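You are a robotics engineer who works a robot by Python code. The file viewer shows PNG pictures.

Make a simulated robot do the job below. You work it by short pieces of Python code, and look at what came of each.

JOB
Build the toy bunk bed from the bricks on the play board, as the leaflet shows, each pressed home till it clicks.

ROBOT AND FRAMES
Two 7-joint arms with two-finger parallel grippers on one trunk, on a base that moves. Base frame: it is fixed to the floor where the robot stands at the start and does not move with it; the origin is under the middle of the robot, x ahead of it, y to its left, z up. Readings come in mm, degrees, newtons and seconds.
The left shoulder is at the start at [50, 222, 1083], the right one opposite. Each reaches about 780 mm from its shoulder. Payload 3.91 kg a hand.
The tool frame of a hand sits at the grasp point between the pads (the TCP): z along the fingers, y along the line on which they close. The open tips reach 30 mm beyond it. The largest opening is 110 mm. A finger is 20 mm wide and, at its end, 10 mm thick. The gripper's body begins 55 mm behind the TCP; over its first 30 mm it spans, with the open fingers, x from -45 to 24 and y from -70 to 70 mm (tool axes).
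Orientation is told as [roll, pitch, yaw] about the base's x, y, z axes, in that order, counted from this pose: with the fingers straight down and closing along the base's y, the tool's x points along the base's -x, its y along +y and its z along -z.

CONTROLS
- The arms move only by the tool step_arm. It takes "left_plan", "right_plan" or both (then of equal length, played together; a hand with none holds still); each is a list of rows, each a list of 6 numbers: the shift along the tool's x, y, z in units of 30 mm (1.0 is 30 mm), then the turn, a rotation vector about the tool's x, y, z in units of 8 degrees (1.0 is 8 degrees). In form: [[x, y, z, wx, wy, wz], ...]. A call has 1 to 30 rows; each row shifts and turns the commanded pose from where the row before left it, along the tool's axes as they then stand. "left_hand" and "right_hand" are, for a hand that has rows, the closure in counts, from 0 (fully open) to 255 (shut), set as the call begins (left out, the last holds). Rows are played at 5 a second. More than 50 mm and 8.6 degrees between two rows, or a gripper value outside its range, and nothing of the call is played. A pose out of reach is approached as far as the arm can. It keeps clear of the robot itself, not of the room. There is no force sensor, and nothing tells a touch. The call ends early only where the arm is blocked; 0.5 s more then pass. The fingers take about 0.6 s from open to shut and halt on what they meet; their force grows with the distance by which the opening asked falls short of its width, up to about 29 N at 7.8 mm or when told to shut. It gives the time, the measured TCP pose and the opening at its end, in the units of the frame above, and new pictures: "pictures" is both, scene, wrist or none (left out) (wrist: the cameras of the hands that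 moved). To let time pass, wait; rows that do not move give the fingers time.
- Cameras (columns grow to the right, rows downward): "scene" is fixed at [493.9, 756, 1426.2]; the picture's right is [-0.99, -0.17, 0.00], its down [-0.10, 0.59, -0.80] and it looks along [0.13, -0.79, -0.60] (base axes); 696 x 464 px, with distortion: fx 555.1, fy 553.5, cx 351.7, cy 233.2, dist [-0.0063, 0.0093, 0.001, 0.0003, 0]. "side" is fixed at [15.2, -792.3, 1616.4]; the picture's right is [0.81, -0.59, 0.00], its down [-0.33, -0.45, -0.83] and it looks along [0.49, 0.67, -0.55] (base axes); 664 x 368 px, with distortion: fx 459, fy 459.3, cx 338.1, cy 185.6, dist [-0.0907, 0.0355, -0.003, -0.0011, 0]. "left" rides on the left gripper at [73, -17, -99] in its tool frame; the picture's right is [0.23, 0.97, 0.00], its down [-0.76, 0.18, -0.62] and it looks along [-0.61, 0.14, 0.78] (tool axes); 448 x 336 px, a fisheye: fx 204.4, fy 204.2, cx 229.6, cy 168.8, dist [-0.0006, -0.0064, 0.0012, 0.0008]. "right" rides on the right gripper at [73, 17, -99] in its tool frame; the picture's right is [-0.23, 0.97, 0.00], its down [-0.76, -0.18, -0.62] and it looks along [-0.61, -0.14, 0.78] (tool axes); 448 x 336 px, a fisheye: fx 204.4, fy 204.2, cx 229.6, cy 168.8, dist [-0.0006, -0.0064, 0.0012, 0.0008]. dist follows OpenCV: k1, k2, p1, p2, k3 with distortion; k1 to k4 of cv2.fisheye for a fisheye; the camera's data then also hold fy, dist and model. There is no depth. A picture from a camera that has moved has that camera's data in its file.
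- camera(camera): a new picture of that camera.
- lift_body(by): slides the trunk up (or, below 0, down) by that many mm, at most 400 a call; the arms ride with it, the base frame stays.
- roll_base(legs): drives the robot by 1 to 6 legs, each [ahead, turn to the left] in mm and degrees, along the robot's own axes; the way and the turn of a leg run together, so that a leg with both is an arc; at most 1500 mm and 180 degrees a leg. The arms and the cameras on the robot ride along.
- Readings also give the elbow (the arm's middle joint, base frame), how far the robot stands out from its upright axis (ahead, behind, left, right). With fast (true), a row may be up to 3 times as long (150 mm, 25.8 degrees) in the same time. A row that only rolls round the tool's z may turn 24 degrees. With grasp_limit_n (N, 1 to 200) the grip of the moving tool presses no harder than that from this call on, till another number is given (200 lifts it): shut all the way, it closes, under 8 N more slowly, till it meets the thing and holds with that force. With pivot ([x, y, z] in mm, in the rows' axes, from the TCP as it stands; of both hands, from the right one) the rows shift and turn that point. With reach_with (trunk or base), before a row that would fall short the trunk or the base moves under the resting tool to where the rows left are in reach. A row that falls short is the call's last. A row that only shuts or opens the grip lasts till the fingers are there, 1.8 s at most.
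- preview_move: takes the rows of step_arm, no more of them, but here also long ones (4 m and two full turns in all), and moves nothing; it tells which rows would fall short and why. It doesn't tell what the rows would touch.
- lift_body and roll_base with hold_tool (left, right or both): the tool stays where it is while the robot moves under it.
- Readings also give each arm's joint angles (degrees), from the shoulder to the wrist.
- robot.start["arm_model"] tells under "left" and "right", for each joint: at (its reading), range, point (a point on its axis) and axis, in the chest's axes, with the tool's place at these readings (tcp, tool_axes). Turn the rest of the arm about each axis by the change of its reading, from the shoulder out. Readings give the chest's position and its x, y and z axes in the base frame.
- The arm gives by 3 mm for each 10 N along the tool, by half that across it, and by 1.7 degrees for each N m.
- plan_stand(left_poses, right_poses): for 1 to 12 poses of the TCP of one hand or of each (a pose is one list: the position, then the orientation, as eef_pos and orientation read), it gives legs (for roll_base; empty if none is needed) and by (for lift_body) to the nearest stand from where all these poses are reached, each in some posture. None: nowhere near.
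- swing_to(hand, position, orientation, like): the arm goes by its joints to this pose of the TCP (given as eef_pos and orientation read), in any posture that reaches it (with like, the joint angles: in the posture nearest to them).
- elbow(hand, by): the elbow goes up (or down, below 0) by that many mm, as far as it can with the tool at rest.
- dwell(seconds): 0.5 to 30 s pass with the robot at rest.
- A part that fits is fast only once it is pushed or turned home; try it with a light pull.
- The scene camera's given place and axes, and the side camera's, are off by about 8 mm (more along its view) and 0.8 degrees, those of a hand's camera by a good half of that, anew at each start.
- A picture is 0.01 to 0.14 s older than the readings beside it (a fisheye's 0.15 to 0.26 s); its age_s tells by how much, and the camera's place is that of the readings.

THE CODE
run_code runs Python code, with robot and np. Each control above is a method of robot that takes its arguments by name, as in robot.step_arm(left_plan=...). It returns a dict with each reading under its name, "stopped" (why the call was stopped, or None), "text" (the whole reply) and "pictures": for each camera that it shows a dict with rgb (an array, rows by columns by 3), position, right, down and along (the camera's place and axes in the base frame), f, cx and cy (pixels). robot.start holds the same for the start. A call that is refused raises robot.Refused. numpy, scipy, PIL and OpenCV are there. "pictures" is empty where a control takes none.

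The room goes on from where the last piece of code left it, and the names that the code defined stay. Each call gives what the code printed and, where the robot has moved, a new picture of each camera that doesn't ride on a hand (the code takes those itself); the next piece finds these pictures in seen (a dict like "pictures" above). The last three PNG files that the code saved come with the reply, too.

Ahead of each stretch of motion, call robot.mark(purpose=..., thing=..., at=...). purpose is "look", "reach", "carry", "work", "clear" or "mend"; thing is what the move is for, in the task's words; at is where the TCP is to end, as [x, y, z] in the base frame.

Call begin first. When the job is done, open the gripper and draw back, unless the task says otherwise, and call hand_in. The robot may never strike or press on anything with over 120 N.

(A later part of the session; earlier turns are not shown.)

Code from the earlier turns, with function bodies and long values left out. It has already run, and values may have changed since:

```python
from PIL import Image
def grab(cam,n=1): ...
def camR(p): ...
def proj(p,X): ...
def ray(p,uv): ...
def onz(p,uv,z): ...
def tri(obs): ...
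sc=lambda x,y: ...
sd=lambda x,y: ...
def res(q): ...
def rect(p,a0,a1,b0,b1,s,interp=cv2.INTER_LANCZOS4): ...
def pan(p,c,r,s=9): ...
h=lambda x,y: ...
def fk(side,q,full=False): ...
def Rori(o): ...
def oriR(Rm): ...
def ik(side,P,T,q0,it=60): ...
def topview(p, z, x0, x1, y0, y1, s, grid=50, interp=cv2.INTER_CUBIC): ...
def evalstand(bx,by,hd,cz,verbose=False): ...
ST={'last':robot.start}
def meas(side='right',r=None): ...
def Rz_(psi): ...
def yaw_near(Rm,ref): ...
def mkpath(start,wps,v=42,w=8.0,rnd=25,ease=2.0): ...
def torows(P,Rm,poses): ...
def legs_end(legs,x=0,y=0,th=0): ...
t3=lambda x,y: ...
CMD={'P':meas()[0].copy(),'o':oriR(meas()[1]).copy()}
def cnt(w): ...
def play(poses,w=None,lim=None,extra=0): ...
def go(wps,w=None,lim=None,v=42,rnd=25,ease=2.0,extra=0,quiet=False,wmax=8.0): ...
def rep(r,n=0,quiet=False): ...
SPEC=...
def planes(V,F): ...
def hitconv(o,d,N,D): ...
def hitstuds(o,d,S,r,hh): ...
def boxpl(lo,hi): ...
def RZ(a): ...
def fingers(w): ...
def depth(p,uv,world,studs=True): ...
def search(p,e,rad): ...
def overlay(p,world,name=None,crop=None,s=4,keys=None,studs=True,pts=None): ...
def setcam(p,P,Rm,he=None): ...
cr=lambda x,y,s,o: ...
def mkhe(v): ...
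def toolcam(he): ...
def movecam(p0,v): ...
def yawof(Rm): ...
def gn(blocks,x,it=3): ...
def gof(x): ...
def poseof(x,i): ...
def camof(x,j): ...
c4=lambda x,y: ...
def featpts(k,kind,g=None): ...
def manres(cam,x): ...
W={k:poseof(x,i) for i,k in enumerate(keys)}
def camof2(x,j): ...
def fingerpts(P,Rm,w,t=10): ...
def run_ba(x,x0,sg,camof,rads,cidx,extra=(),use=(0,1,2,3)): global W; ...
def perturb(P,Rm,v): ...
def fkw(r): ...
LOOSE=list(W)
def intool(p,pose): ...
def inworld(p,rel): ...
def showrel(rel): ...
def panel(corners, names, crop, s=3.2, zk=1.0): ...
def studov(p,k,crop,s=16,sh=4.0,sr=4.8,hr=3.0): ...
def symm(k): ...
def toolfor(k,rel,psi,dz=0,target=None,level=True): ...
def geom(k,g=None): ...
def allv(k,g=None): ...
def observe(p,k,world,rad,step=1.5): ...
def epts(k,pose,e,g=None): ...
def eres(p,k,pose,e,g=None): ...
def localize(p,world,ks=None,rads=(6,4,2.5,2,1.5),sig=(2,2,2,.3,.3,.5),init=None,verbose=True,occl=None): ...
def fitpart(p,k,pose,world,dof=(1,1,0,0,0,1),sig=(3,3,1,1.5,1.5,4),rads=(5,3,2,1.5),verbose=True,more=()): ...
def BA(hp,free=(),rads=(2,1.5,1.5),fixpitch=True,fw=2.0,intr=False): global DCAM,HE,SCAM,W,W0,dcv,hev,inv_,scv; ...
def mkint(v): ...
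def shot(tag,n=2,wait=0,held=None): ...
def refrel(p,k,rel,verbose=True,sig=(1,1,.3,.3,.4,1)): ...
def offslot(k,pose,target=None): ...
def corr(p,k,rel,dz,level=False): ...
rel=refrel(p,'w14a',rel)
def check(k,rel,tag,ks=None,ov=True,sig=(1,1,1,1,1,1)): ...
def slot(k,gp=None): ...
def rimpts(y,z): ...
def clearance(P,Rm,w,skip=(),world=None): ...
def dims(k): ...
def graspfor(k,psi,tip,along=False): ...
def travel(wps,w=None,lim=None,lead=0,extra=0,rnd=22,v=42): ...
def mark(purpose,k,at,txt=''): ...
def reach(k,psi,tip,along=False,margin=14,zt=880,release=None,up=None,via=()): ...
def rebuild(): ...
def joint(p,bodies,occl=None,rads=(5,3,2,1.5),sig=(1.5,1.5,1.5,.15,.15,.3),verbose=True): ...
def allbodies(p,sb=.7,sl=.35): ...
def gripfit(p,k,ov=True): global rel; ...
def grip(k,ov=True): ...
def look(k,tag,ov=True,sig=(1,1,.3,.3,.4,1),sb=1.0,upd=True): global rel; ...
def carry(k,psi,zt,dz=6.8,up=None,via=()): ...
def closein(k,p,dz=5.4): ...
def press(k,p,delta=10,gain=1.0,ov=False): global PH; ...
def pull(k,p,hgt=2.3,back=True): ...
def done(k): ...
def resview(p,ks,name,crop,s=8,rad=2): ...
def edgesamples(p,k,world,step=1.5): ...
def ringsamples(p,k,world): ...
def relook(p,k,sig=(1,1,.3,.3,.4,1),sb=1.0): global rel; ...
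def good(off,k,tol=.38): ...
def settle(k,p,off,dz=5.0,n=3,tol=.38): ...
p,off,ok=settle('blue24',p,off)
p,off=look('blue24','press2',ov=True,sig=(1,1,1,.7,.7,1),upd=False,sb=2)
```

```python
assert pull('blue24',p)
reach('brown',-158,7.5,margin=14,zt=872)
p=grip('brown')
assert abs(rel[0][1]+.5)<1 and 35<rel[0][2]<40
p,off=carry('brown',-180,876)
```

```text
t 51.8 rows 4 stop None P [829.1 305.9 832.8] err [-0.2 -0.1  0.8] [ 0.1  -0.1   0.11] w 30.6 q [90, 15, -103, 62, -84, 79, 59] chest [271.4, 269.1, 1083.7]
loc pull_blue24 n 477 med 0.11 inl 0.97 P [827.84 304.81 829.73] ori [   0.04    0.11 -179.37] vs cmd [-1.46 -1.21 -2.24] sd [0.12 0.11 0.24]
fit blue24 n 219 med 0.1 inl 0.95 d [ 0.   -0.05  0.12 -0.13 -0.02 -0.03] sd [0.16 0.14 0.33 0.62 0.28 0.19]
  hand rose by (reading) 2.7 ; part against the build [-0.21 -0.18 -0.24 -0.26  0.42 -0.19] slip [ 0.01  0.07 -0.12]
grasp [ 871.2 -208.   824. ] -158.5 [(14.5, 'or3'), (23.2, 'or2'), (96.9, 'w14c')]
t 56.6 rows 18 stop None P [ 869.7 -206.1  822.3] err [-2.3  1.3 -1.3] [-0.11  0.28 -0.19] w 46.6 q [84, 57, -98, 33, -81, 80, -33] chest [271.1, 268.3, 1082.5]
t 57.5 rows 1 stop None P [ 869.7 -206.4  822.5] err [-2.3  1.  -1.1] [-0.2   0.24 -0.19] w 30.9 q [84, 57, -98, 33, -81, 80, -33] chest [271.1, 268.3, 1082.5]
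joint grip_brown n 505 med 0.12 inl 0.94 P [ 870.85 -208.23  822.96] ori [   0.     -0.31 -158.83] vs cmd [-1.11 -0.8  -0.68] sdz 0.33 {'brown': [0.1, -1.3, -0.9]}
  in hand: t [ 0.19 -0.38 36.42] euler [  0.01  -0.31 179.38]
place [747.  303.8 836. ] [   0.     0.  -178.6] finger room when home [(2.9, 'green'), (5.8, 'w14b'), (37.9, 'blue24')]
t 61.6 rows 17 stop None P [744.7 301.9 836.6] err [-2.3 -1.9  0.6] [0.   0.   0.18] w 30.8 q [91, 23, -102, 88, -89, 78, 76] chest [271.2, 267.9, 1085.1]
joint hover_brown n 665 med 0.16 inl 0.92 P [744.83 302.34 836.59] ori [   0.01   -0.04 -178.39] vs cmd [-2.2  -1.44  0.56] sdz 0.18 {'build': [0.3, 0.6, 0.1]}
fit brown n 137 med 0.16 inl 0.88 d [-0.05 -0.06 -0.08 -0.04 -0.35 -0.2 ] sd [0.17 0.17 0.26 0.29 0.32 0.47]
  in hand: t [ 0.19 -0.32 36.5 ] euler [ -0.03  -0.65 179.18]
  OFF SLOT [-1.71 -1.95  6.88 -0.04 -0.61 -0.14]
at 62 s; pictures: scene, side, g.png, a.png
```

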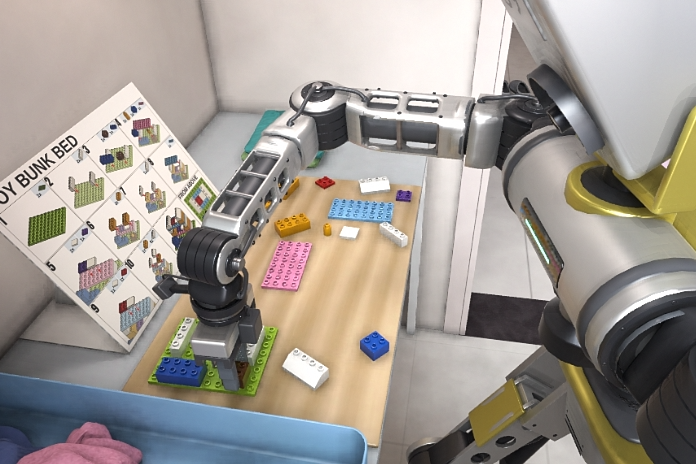

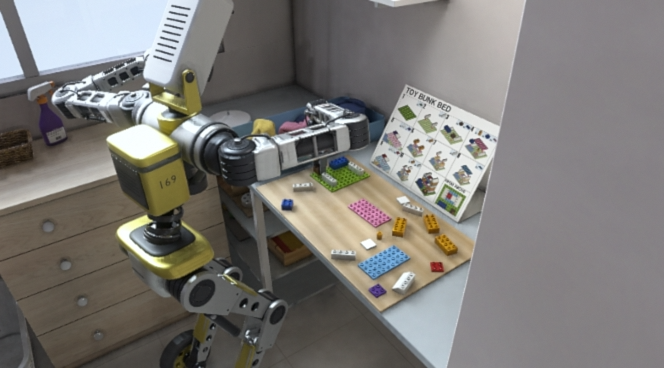

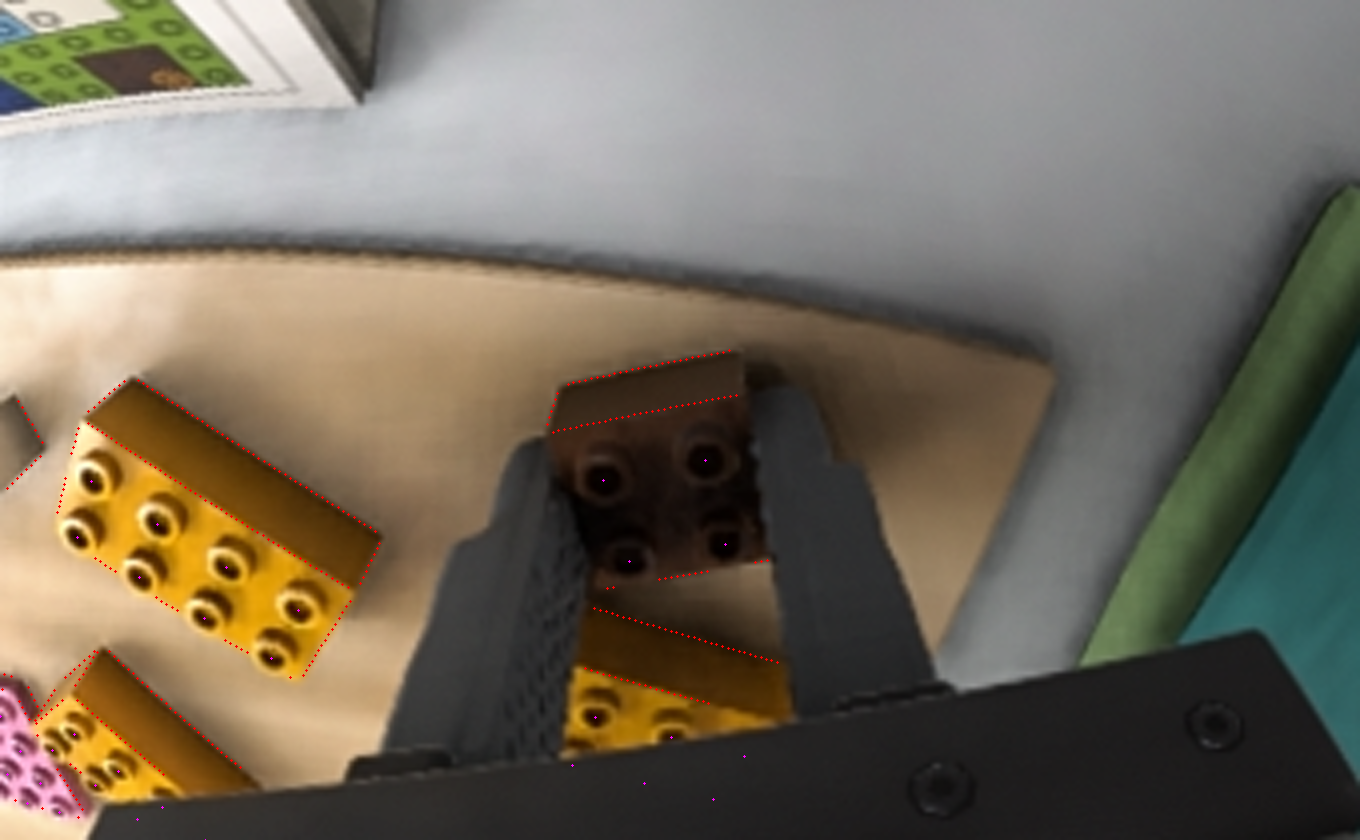

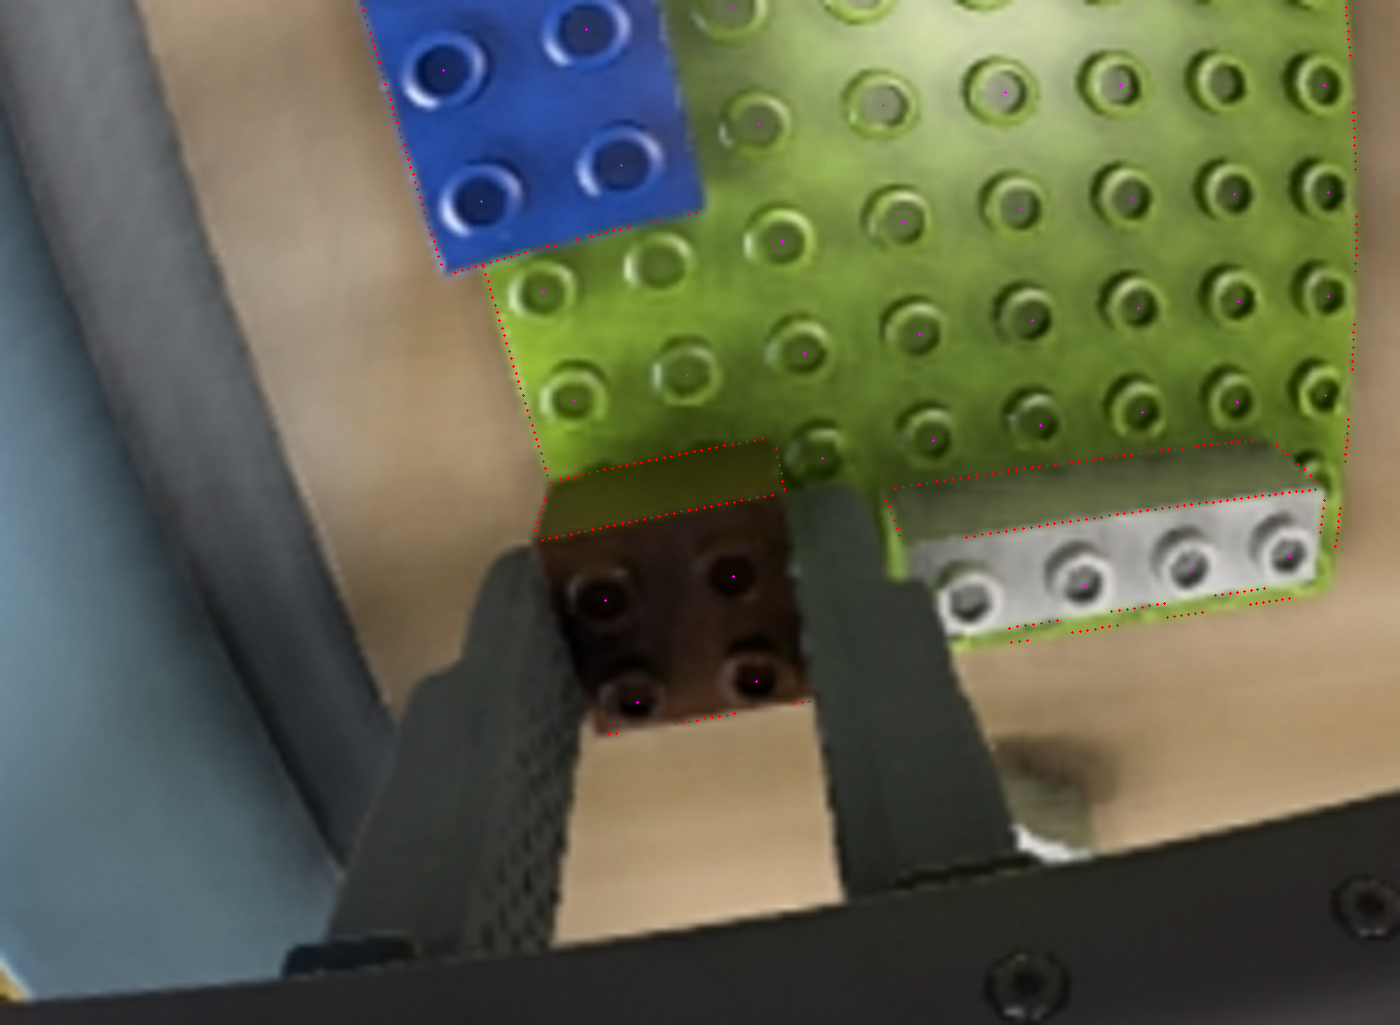

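```python
def touch(k,p,dzs=(4.5,3.9,3.2,2.4,1.5),gain=.7):
    global PH
    Pc,oc=corr(p,k,rel,0); d=Pc-p['cmd'][0]; Pc[:2]=p['cmd'][0][:2]+gain*d[:2]; PH=Pc.copy()
    r,_,_=play([(Pc+[0,0,dz],Rori(oc)) for dz in dzs],extra=2); CMD['P']=Pc+[0,0,dzs[-1]]; CMD['o']=oc; rep(r,len(dzs))
    return look(k,'touch',ov=False,upd=False)
p,off,ok=settle('brown',p,off,dz=5.3)
if ok: p,off=touch('brown',p)
```

```text
t 62.3 rows 1 stop None P [746.4 304.6 834.8] err [-2.3 -1.2  0.3] [0.   0.   0.04] w 30.8 q [91, 22, -102, 87, -89, 78, 76] chest [271.2, 267.9, 1085.1]
picture still changing 0.32524181547619047
joint near_brown n 656 med 0.16 inl 0.95 P [746.86 303.92 834.96] ori [   0.03   -0.07 -178.39] vs cmd [-1.85 -1.85  0.51] sdz 0.18 {}
fit brown n 133 med 0.09 inl 0.98 d [-0.03  0.01 -0.08 -0.02 -0.14  0.01] sd [0.17 0.17 0.26 0.29 0.32 0.48]
  in hand: t [ 0.19 -0.33 36.58] euler [ -0.05  -0.79 179.19]
  OFF SLOT [ 0.13 -0.52  5.17 -0.08 -0.71 -0.14]
t 63.0 rows 1 stop None P [745.9 305.7 834.8] err [-2.7 -0.6  0.2] [ 0.   0.  -0.2] w 30.8 q [91, 22, -102, 87, -89, 78, 76] chest [271.2, 267.9, 1085.1]
joint near_brown n 709 med 0.17 inl 0.92 P [746.69 304.86 834.88] ori [   0.02   -0.03 -178.41] vs cmd [-1.88 -1.42  0.29] sdz 0.18 {}
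fit brown n 131 med 0.09 inl 0.97 d [-0.02  0.01 -0.05 -0.02 -0.12 -0.02] sd [0.18 0.17 0.26 0.29 0.32 0.48]
  in hand: t [ 0.19 -0.33 36.64] euler [ -0.07  -0.9  179.17]
  OFF SLOT [-0.02  0.43  5.03 -0.09 -0.87 -0.17]
t 63.7 rows 1 stop None P [747.  305.2 834.8] err [-1.6 -0.6 -0.1] [ 0.    0.   -0.27] w 30.8 q [91, 22, -102, 87, -89, 78, 76] chest [271.2, 267.9, 1085.1]
joint near_brown n 717 med 0.16 inl 0.92 P [746.71 305.07 835.64] ori [   0.03   -0.05 -178.4 ] vs cmd [-1.89 -0.78  0.78] sdz 0.18 {}
fit brown n 128 med 0.1 inl 0.96 d [-0.01  0.01 -0.04 -0.02 -0.08 -0.01] sd [0.18 0.17 0.26 0.29 0.32 0.48]
  in hand: t [ 0.19 -0.34 36.68] euler [ -0.09  -0.98 179.15]
  OFF SLOT [-0.21  0.53  5.75 -0.12 -0.93 -0.14]
at 64 s; pictures: scene, side
```

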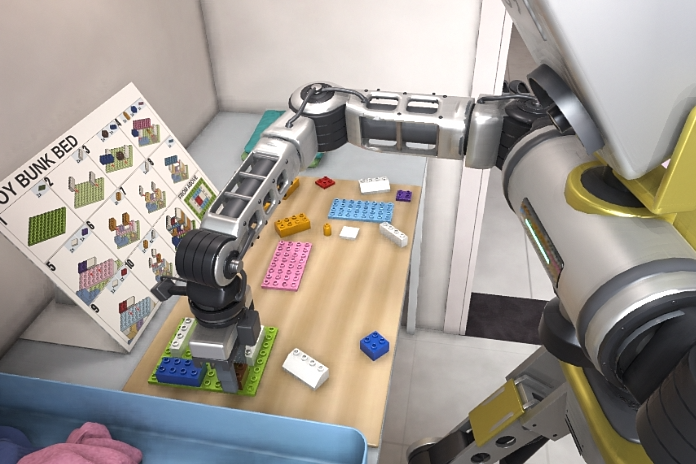

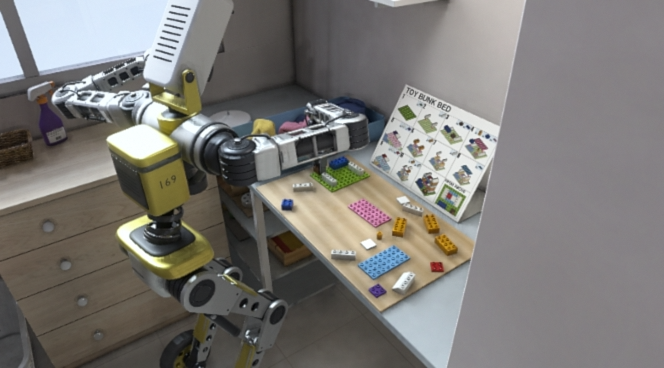

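```python
r=robot.dwell(seconds=0.5); ST['last']=r; rep(r)
p,off=look('brown','dwell',ov=False,upd=False)
```

```text
t 64.2 rows 0 stop None P [747.1 305.1 834.8] err [-1.5 -0.7 -0.1] [ 0.    0.   -0.27] w 30.8 q [91, 22, -102, 87, -89, 78, 76] chest [271.2, 267.9, 1085.1]
joint dwell_brown n 720 med 0.16 inl 0.92 P [746.78 305.14 835.85] ori [   0.03   -0.05 -178.46] vs cmd [-1.82 -0.71  0.99] sdz 0.18 {}
fit brown n 118 med 0.09 inl 0.97 d [-0.02  0.02 -0.03 -0.02 -0.04  0.01] sd [0.18 0.18 0.27 0.29 0.32 0.49]
  in hand: t [ 0.17 -0.36 36.71] euler [ -0.11  -1.03 179.16]
  OFF SLOT [-0.15  0.52  5.93 -0.14 -0.97 -0.16]
at 64 s; pictures: scene, side
```

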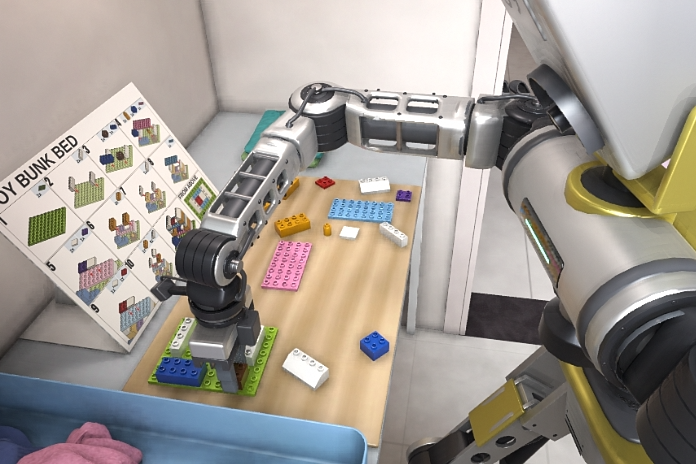

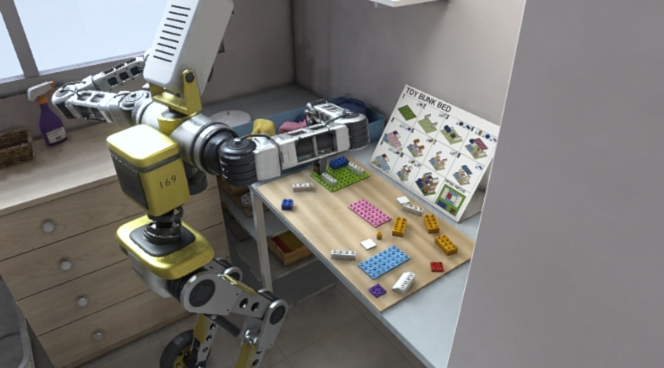

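```python
p,off=touch('brown',p,dzs=(5.0,4.4,3.8,3.1,2.3,1.5),gain=.8)
```

```text
t 65.9 rows 6 stop None P [747.2 306.4 832.3] err [-1.5  1.   1.9] [ 0.1   0.   -0.14] w 30.8 q [90, 22, -103, 87, -89, 78, 76] chest [270.9, 267.9, 1085.1]
joint touch_brown n 708 med 0.16 inl 0.91 P [747.2  304.75 832.91] ori [  -0.02   -0.05 -178.04] vs cmd [-1.52 -0.7   2.51] sdz 0.18 {}
fit brown n 143 med 0.08 inl 0.97 d [ 0.01  0.01 -0.02 -0.02 -0.07  0.06] sd [0.17 0.17 0.26 0.29 0.32 0.47]
  in hand: t [ 0.21 -0.35 36.69] euler [ -0.11  -1.05 179.21]
  OFF SLOT [-0.   -0.05  3.   -0.09 -1.    0.38]
at 66 s; pictures: scene, side
```

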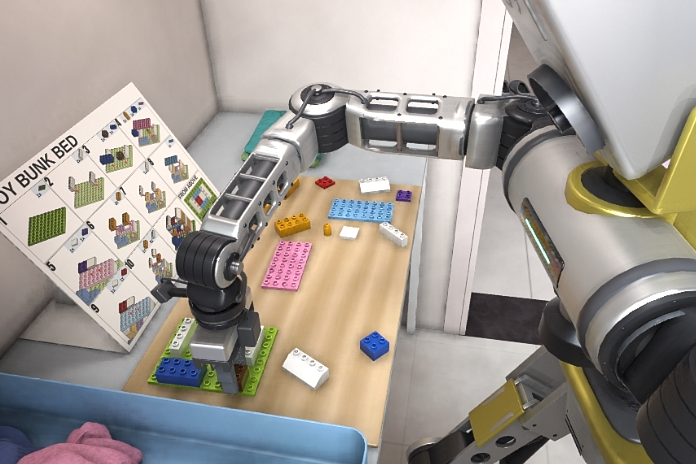

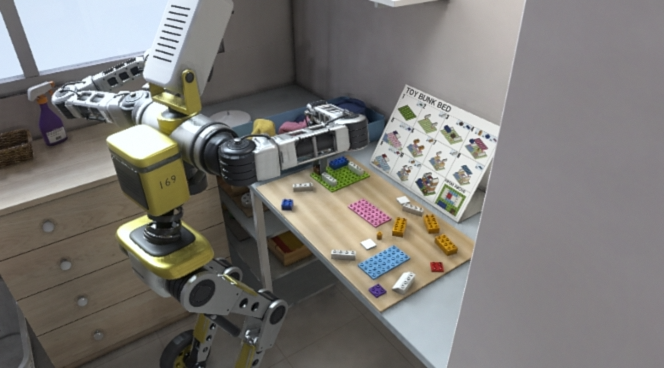

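```python
def home(k,delta=11,ov=False):
    mark('work',k,PH,': press home')
    go([(PH+[0,0,-delta],CMD['o'])],v=3.3,ease=.01,extra=2)
    return look(k,'press',ov=ov,sig=(1,1,1,.7,.7,1),upd=False)
p,off=home('brown')
if abs(off[2])<.6: print(pull('brown',p))
print(W['lamp'][0]); 
for ps in (-180,-150,-120,-90): print(ps,clearance(np.r_[W['lamp'][0][:2],824],Rz_(ps),30,skip=('lamp',)), clearance(slot('lamp')[0]+[0,0,37],Rz_(ps),16,skip=('lamp',)))
```

```text
t 67.2 rows 4 stop None P [748.3 305.9 828.8] err [-0.4  0.5 10.9] [-0.    0.1  -0.24] w 30.8 q [90, 22, -103, 86, -89, 78, 75] chest [269.8, 267.5, 1085.6]
joint press_brown n 702 med 0.15 inl 0.94 P [747.62 305.01 829.86] ori [  -0.07   -0.24 -178.19] vs cmd [-1.1  -0.44 11.96] sdz 0.18 {}
fit brown n 147 med 0.1 inl 0.97 d [-0.08  0.08 -0.18 -0.06 -0.01  0.09] sd [0.24 0.2  0.45 0.59 0.41 0.5 ]
  in hand: t [ 0.11 -0.41 36.86] euler [ -0.16  -0.99 179.25]
  OFF SLOT [-0.04  0.1  -0.22 -0.09 -0.75  0.28]
t 68.5 rows 4 stop None P [746.7 304.4 831.1] err [-2.  -1.  -0.8] [ 0.1   0.1  -0.04] w 30.8 q [90, 22, -102, 87, -89, 78, 76] chest [272.3, 268.4, 1085.6]
loc pull_brown n 622 med 0.16 inl 0.92 P [747.69 304.96 830.03] ori [  -0.15   -0.34 -178.22] vs cmd [-1.03 -0.48 -1.83] sd [0.1  0.12 0.25]
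fit brown n 145 med 0.09 inl 0.97 d [-0.08  0.04 -0.18 -0.16  0.    0.12] sd [0.26 0.22 0.48 0.74 0.46 0.53]
  hand rose by (reading) 1.4 ; part against the build [-0.04  0.05 -0.04 -0.11 -0.64  0.28] slip [-0.08 -0.02  0.18]
True
[692.08072987 -68.48950486 786.53209957]
-180 [(15.8, 'tileB'), (19.9, 'pink'), (25.4, 'lblue')] [(3.5, 'brown'), (22.7, 'green'), (23.4, 'w14b')]
-150 [(6.9, 'tileB'), (15.5, 'or1'), (23.7, 'lblue')] [(3.5, 'brown'), (21.0, 'w14b'), (22.7, 'green')]
-120 [(1.6, 'tileB'), (12.6, 'or1'), (29.7, 'lblue')] [(3.5, 'brown'), (22.7, 'green'), (23.6, 'w14b')]
-90 [(1.6, 'tileB'), (11.5, 'or1'), (31.4, 'pink')] [(3.5, 'brown'), (22.7, 'green'), (30.8, 'w14b')]
at 69 s; pictures: scene, side
```

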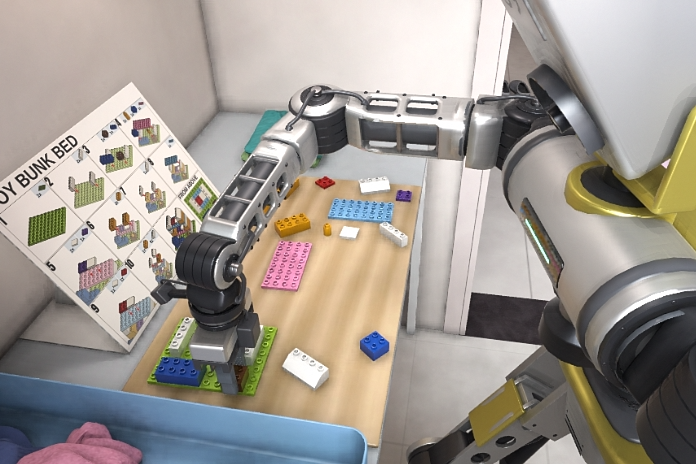

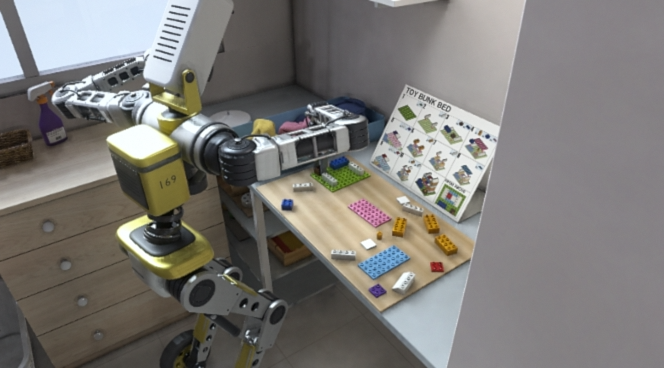

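```python
_graspfor=graspfor; GOFF={'lamp':3.5}
def graspfor(k,psi,tip,along=False):
    P,y,wd=_graspfor(k,psi,tip,along); return P-Rz_(y)[:,0]*GOFF.get(k,0),y,wd
OFFG=np.array([-1.2,-.6,0.])
reach('lamp',-180,7.5,margin=21,zt=872)
go([(CMD['P'],CMD['o'])],quiet=True)
p=shot('at_lamp'); b=allbodies(p); b['lamp']=(['lamp'],1.5); joint(p,b); showrel(intool(p,W['lamp']))
overlay(p,W,'a.png',(150,70,310,210),s=8)
```

```text
grasp [688.6 -68.5 824. ] -180 [(13.4, 'tileB'), (19.5, 'pink'), (22.0, 'lblue')]
t 72.5 rows 14 stop None P [688.  -67.4 825.7] err [-1.8  0.5  1.7] [ 0.2 -0.2  0.2] w 36.3 q [92, 91, -105, 115, -96, 78, 38] chest [272.6, 270.0, 1083.2]
joint at_lamp n 1130 med 0.1 inl 0.96 P [689.68 -68.12 825.73] ori [  -0.1     0.21 -179.86] vs cmd [-0.1  -0.23  1.7 ] sdz 0.13 {'slopeB': [0.6, 0.1, -0.1], 'tileB': [-0.6, 0.7, 0.1], 'build': [0.2, -0.3, 0.7]}
  in hand: t [ 2.05  0.7  39.21] euler [ -0.24   0.01 116.46]
at 73 s; pictures: scene, side, a.png
```

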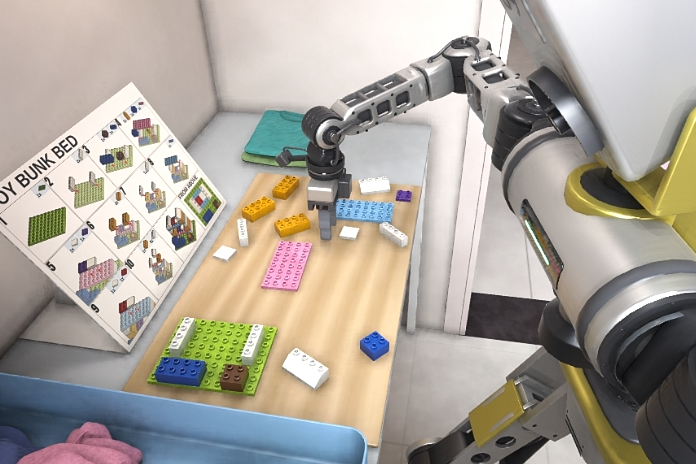

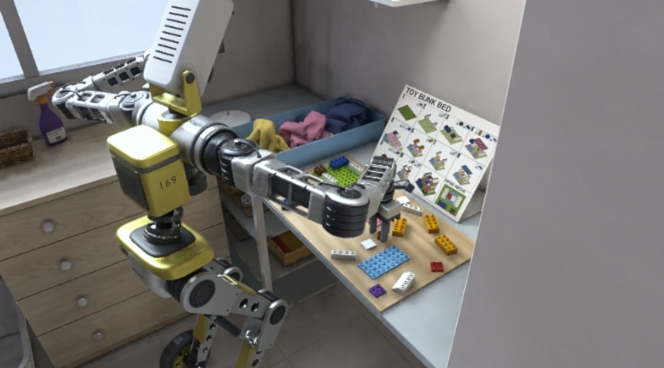

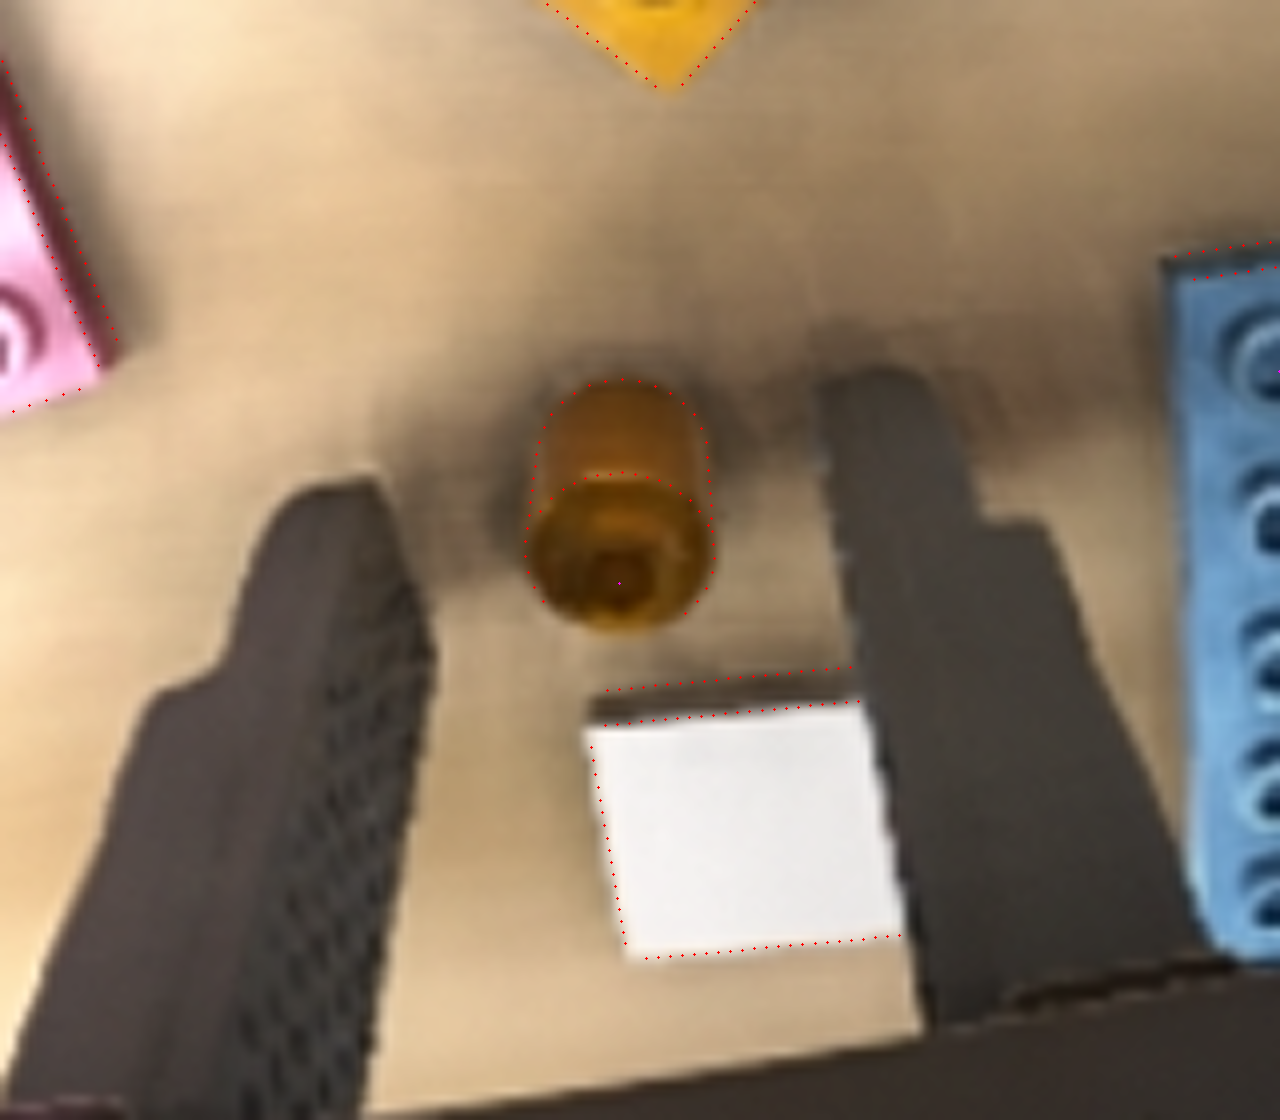

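```python
def grip(k,ov=True,shift=(0,0,0)):
    go([(CMD['P']+Rori(CMD['o'])@np.array(shift,float),CMD['o'])],w=0,lim=200,extra=3 if np.any(shift) else 2)
    LOOSE.remove(k) if k in LOOSE else None
    p=shot('grip_'+k); gripfit(p,k,ov); return p
p=grip('lamp',shift=(-1,1.1,2),ov=False)
g1=overlay(p,W,None,(180,90,280,190),s=8)
assert abs(rel[0][1]+.5)<1 and 35<rel[0][2]<40
OFFB=np.array([-1.5,-.8,.6])
p,off=carry('lamp',-180,895)
Image.fromarray(np.hstack([g1,overlay(p,W,None,(180,90,280,190),s=8)])).save('b.png')
```

```text
t 73.7 rows 1 stop None P [687.7 -68.1 824.3] err [-1.1  0.9  2.3] [ 0.3 -0.3  0.2] w 14.4 q [91, 91, -105, 115, -96, 77, 37] chest [272.5, 270.2, 1083.2]
joint grip_lamp n 1061 med 0.1 inl 0.96 P [688.77 -68.81 824.53] ori [  -0.14    0.29 -179.82] vs cmd [-0.01  0.18  2.5 ] sdz 0.13 {'lamp': [-0.1, -0.7, -0.0]}
  in hand: t [ 2.82 -0.63 38.02] euler [ -0.32   0.   116.41]
place [737.8 312.2 856.6] [   0.    0. -180.] finger room when home [(4.5, 'brown'), (23.4, 'w14b'), (23.7, 'green')]
t 77.2 rows 14 stop None P [737.3 312.9 858.2] err [-0.5  0.7  1.6] [-0.1  0.1  0.1] w 14.4 q [93, 22, -101, 89, -87, 80, 80] chest [271.0, 268.8, 1084.4]
picture still changing 0.2235530931122449
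joint hover_lamp n 820 med 0.13 inl 0.94 P [737.5  312.72 857.42] ori [   0.12   -0.2  -179.97] vs cmd [-0.25  0.51  0.79] sdz 0.2 {'build': [0.5, -0.4, -0.8]}
fit lamp n 41 med 0.15 inl 0.95 d [ 0.26  0.03  0.01  0.08 -0.08  0.  ] sd [0.22 0.21 0.3  0.29 0.38 0.99]
  in hand: t [ 2.98 -0.4  38.01] euler [ -0.24  -0.08 116.41]
  OFF SLOT [ 0.08  0.61  6.99 -0.47 -0.1  25.43]
at 77 s; pictures: scene, side, a.png, b.png
```

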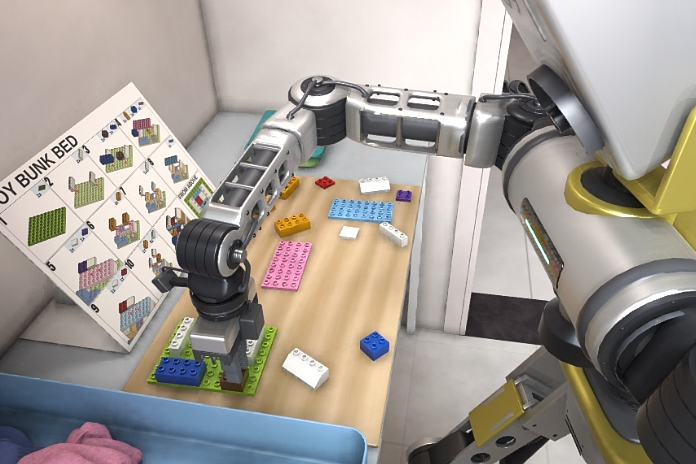

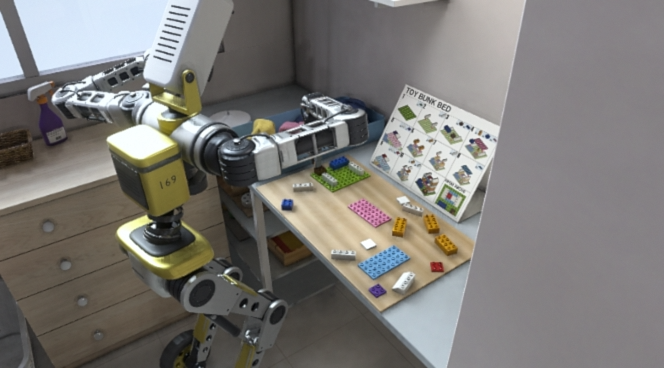

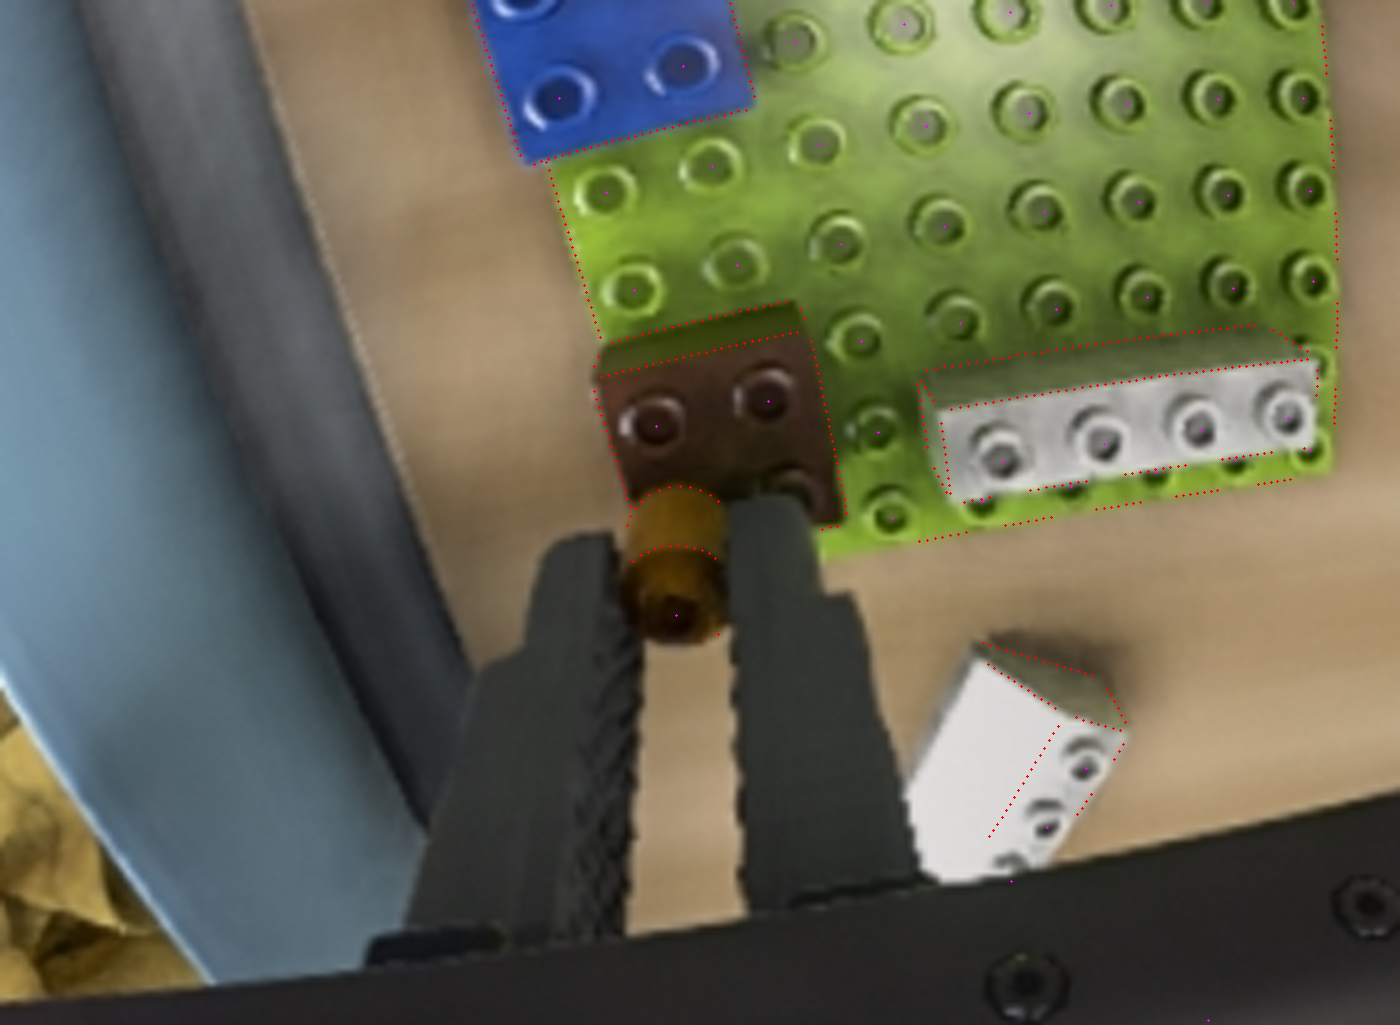

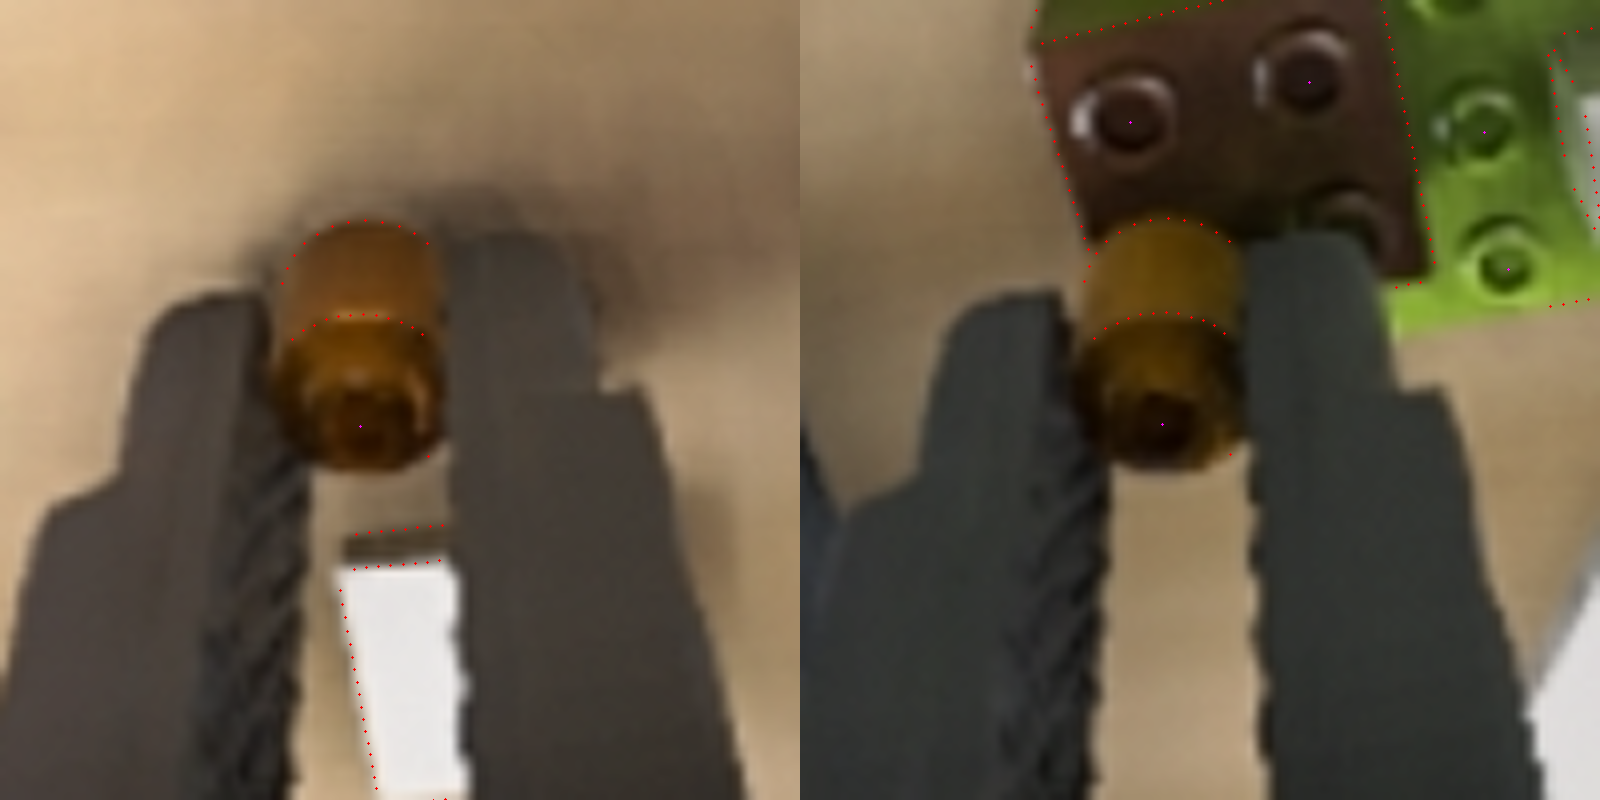

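```python
TD=(6.0,5.4,4.9,4.4,3.8,3.1,2.3,1.5)
def entered(off): return off[2]<3.5 and abs(off[0])<.45 and abs(off[1])<.45
p,off=touch('lamp',p,dzs=TD,gain=.9)
if entered(off): p,off=home('lamp',delta=8,ov=True)
```

```text
t 79.3 rows 8 stop None P [736.5 312.3 853.3] err [-1.2  0.6  2.2] [-0.1  -0.1   0.13] w 14.4 q [93, 22, -102, 89, -87, 80, 80] chest [270.6, 268.6, 1084.5]
joint touch_lamp n 829 med 0.13 inl 0.95 P [736.77 311.08 854.41] ori [  0.13  -0.02 179.99] vs cmd [-0.91 -0.58  3.27] sdz 0.19 {}
fit lamp n 42 med 0.16 inl 1.0 d [-0.14  0.09  0.03  0.09 -0.09  0.02] sd [0.21 0.19 0.3  0.29 0.38 0.99]
  in hand: t [ 3.03 -0.56 37.98] euler [ -0.15  -0.17 116.42]
  OFF SLOT [-0.58 -1.19  4.02 -0.22 -0.28 25.53]
at 79 s; pictures: scene, side
```

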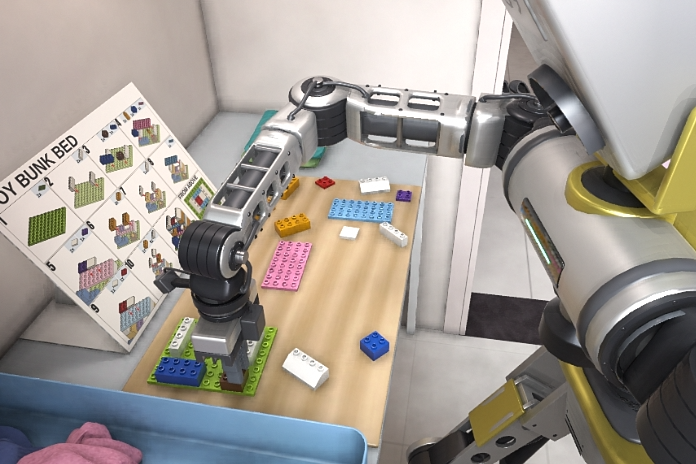

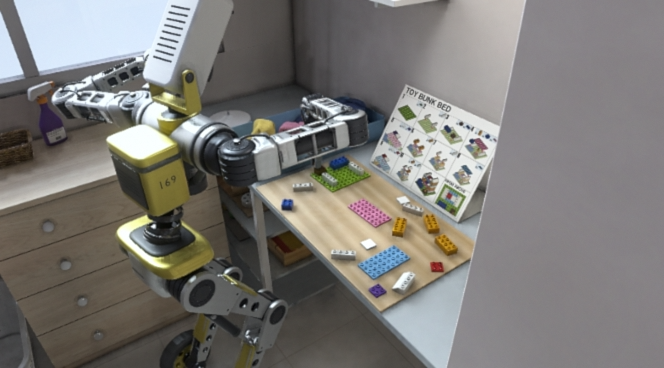

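```python
def slide(k,p,gain=1.15,zl=3.4):
    global PH
    Pc,oc=corr(p,k,rel,0); c=CMD['P'].copy(); d=(Pc-p['cmd'][0])[:2]*gain; PH=np.r_[c[:2]+d,PH[2]]
    st=[(0,zl),(.4,zl),(.75,zl),(1,zl-.2),(1,2.4),(1,1.5)]
    r,_,_=play([(np.r_[c[:2]+f*d,PH[2]+dz],Rori(oc)) for f,dz in st],extra=2); CMD['P']=PH+[0,0,1.5]; CMD['o']=oc; rep(r,len(st))
    return look(k,'slide',ov=False,upd=False)
p,off=slide('lamp',p)
if entered(off): p,off=home('lamp',delta=8,ov=True)
```

```text
t 81.0 rows 6 stop None P [737.4 312.9 852.8] err [-1.  -0.3  1.7] [0.   0.   0.26] w 14.4 q [93, 22, -102, 89, -87, 80, 80] chest [270.9, 268.8, 1084.5]
joint slide_lamp n 814 med 0.13 inl 0.95 P [737.45 312.42 853.18] ori [   0.03   -0.11 -179.92] vs cmd [-0.93 -0.79  2.04] sdz 0.19 {}
fit lamp n 40 med 0.13 inl 0.98 d [-0.1   0.07  0.02  0.08 -0.06  0.  ] sd [0.24 0.21 0.3  0.29 0.38 0.99]
  in hand: t [ 3.02 -0.52 37.99] euler [ -0.16  -0.14 116.41]
  OFF SLOT [-0.15  0.07  2.77 -0.27 -0.11 25.6 ]
t 82.1 rows 3 stop None P [737.6 312.1 850.4] err [-0.8 -1.1  8.8] [-0.1  -0.3   0.06] w 14.4 q [92, 22, -102, 89, -88, 79, 80] chest [271.0, 268.9, 1086.0]
joint press_lamp n 826 med 0.13 inl 0.95 P [737.26 312.54 850.17] ori [   0.      0.16 -179.97] vs cmd [-1.11 -0.68  8.53] sdz 0.19 {}
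fit lamp n 41 med 0.09 inl 0.98 d [-0.14  0.08  0.17  0.29 -0.09  0.01] sd [0.35 0.35 0.87 0.62 0.62 1.  ]
  in hand: t [ 3.05 -0.57 37.84] euler [  0.05  -0.18 116.41]
  OFF SLOT [-0.09  0.18 -0.08  0.2  -0.25 25.55]
at 82 s; pictures: scene, side, a.png
```

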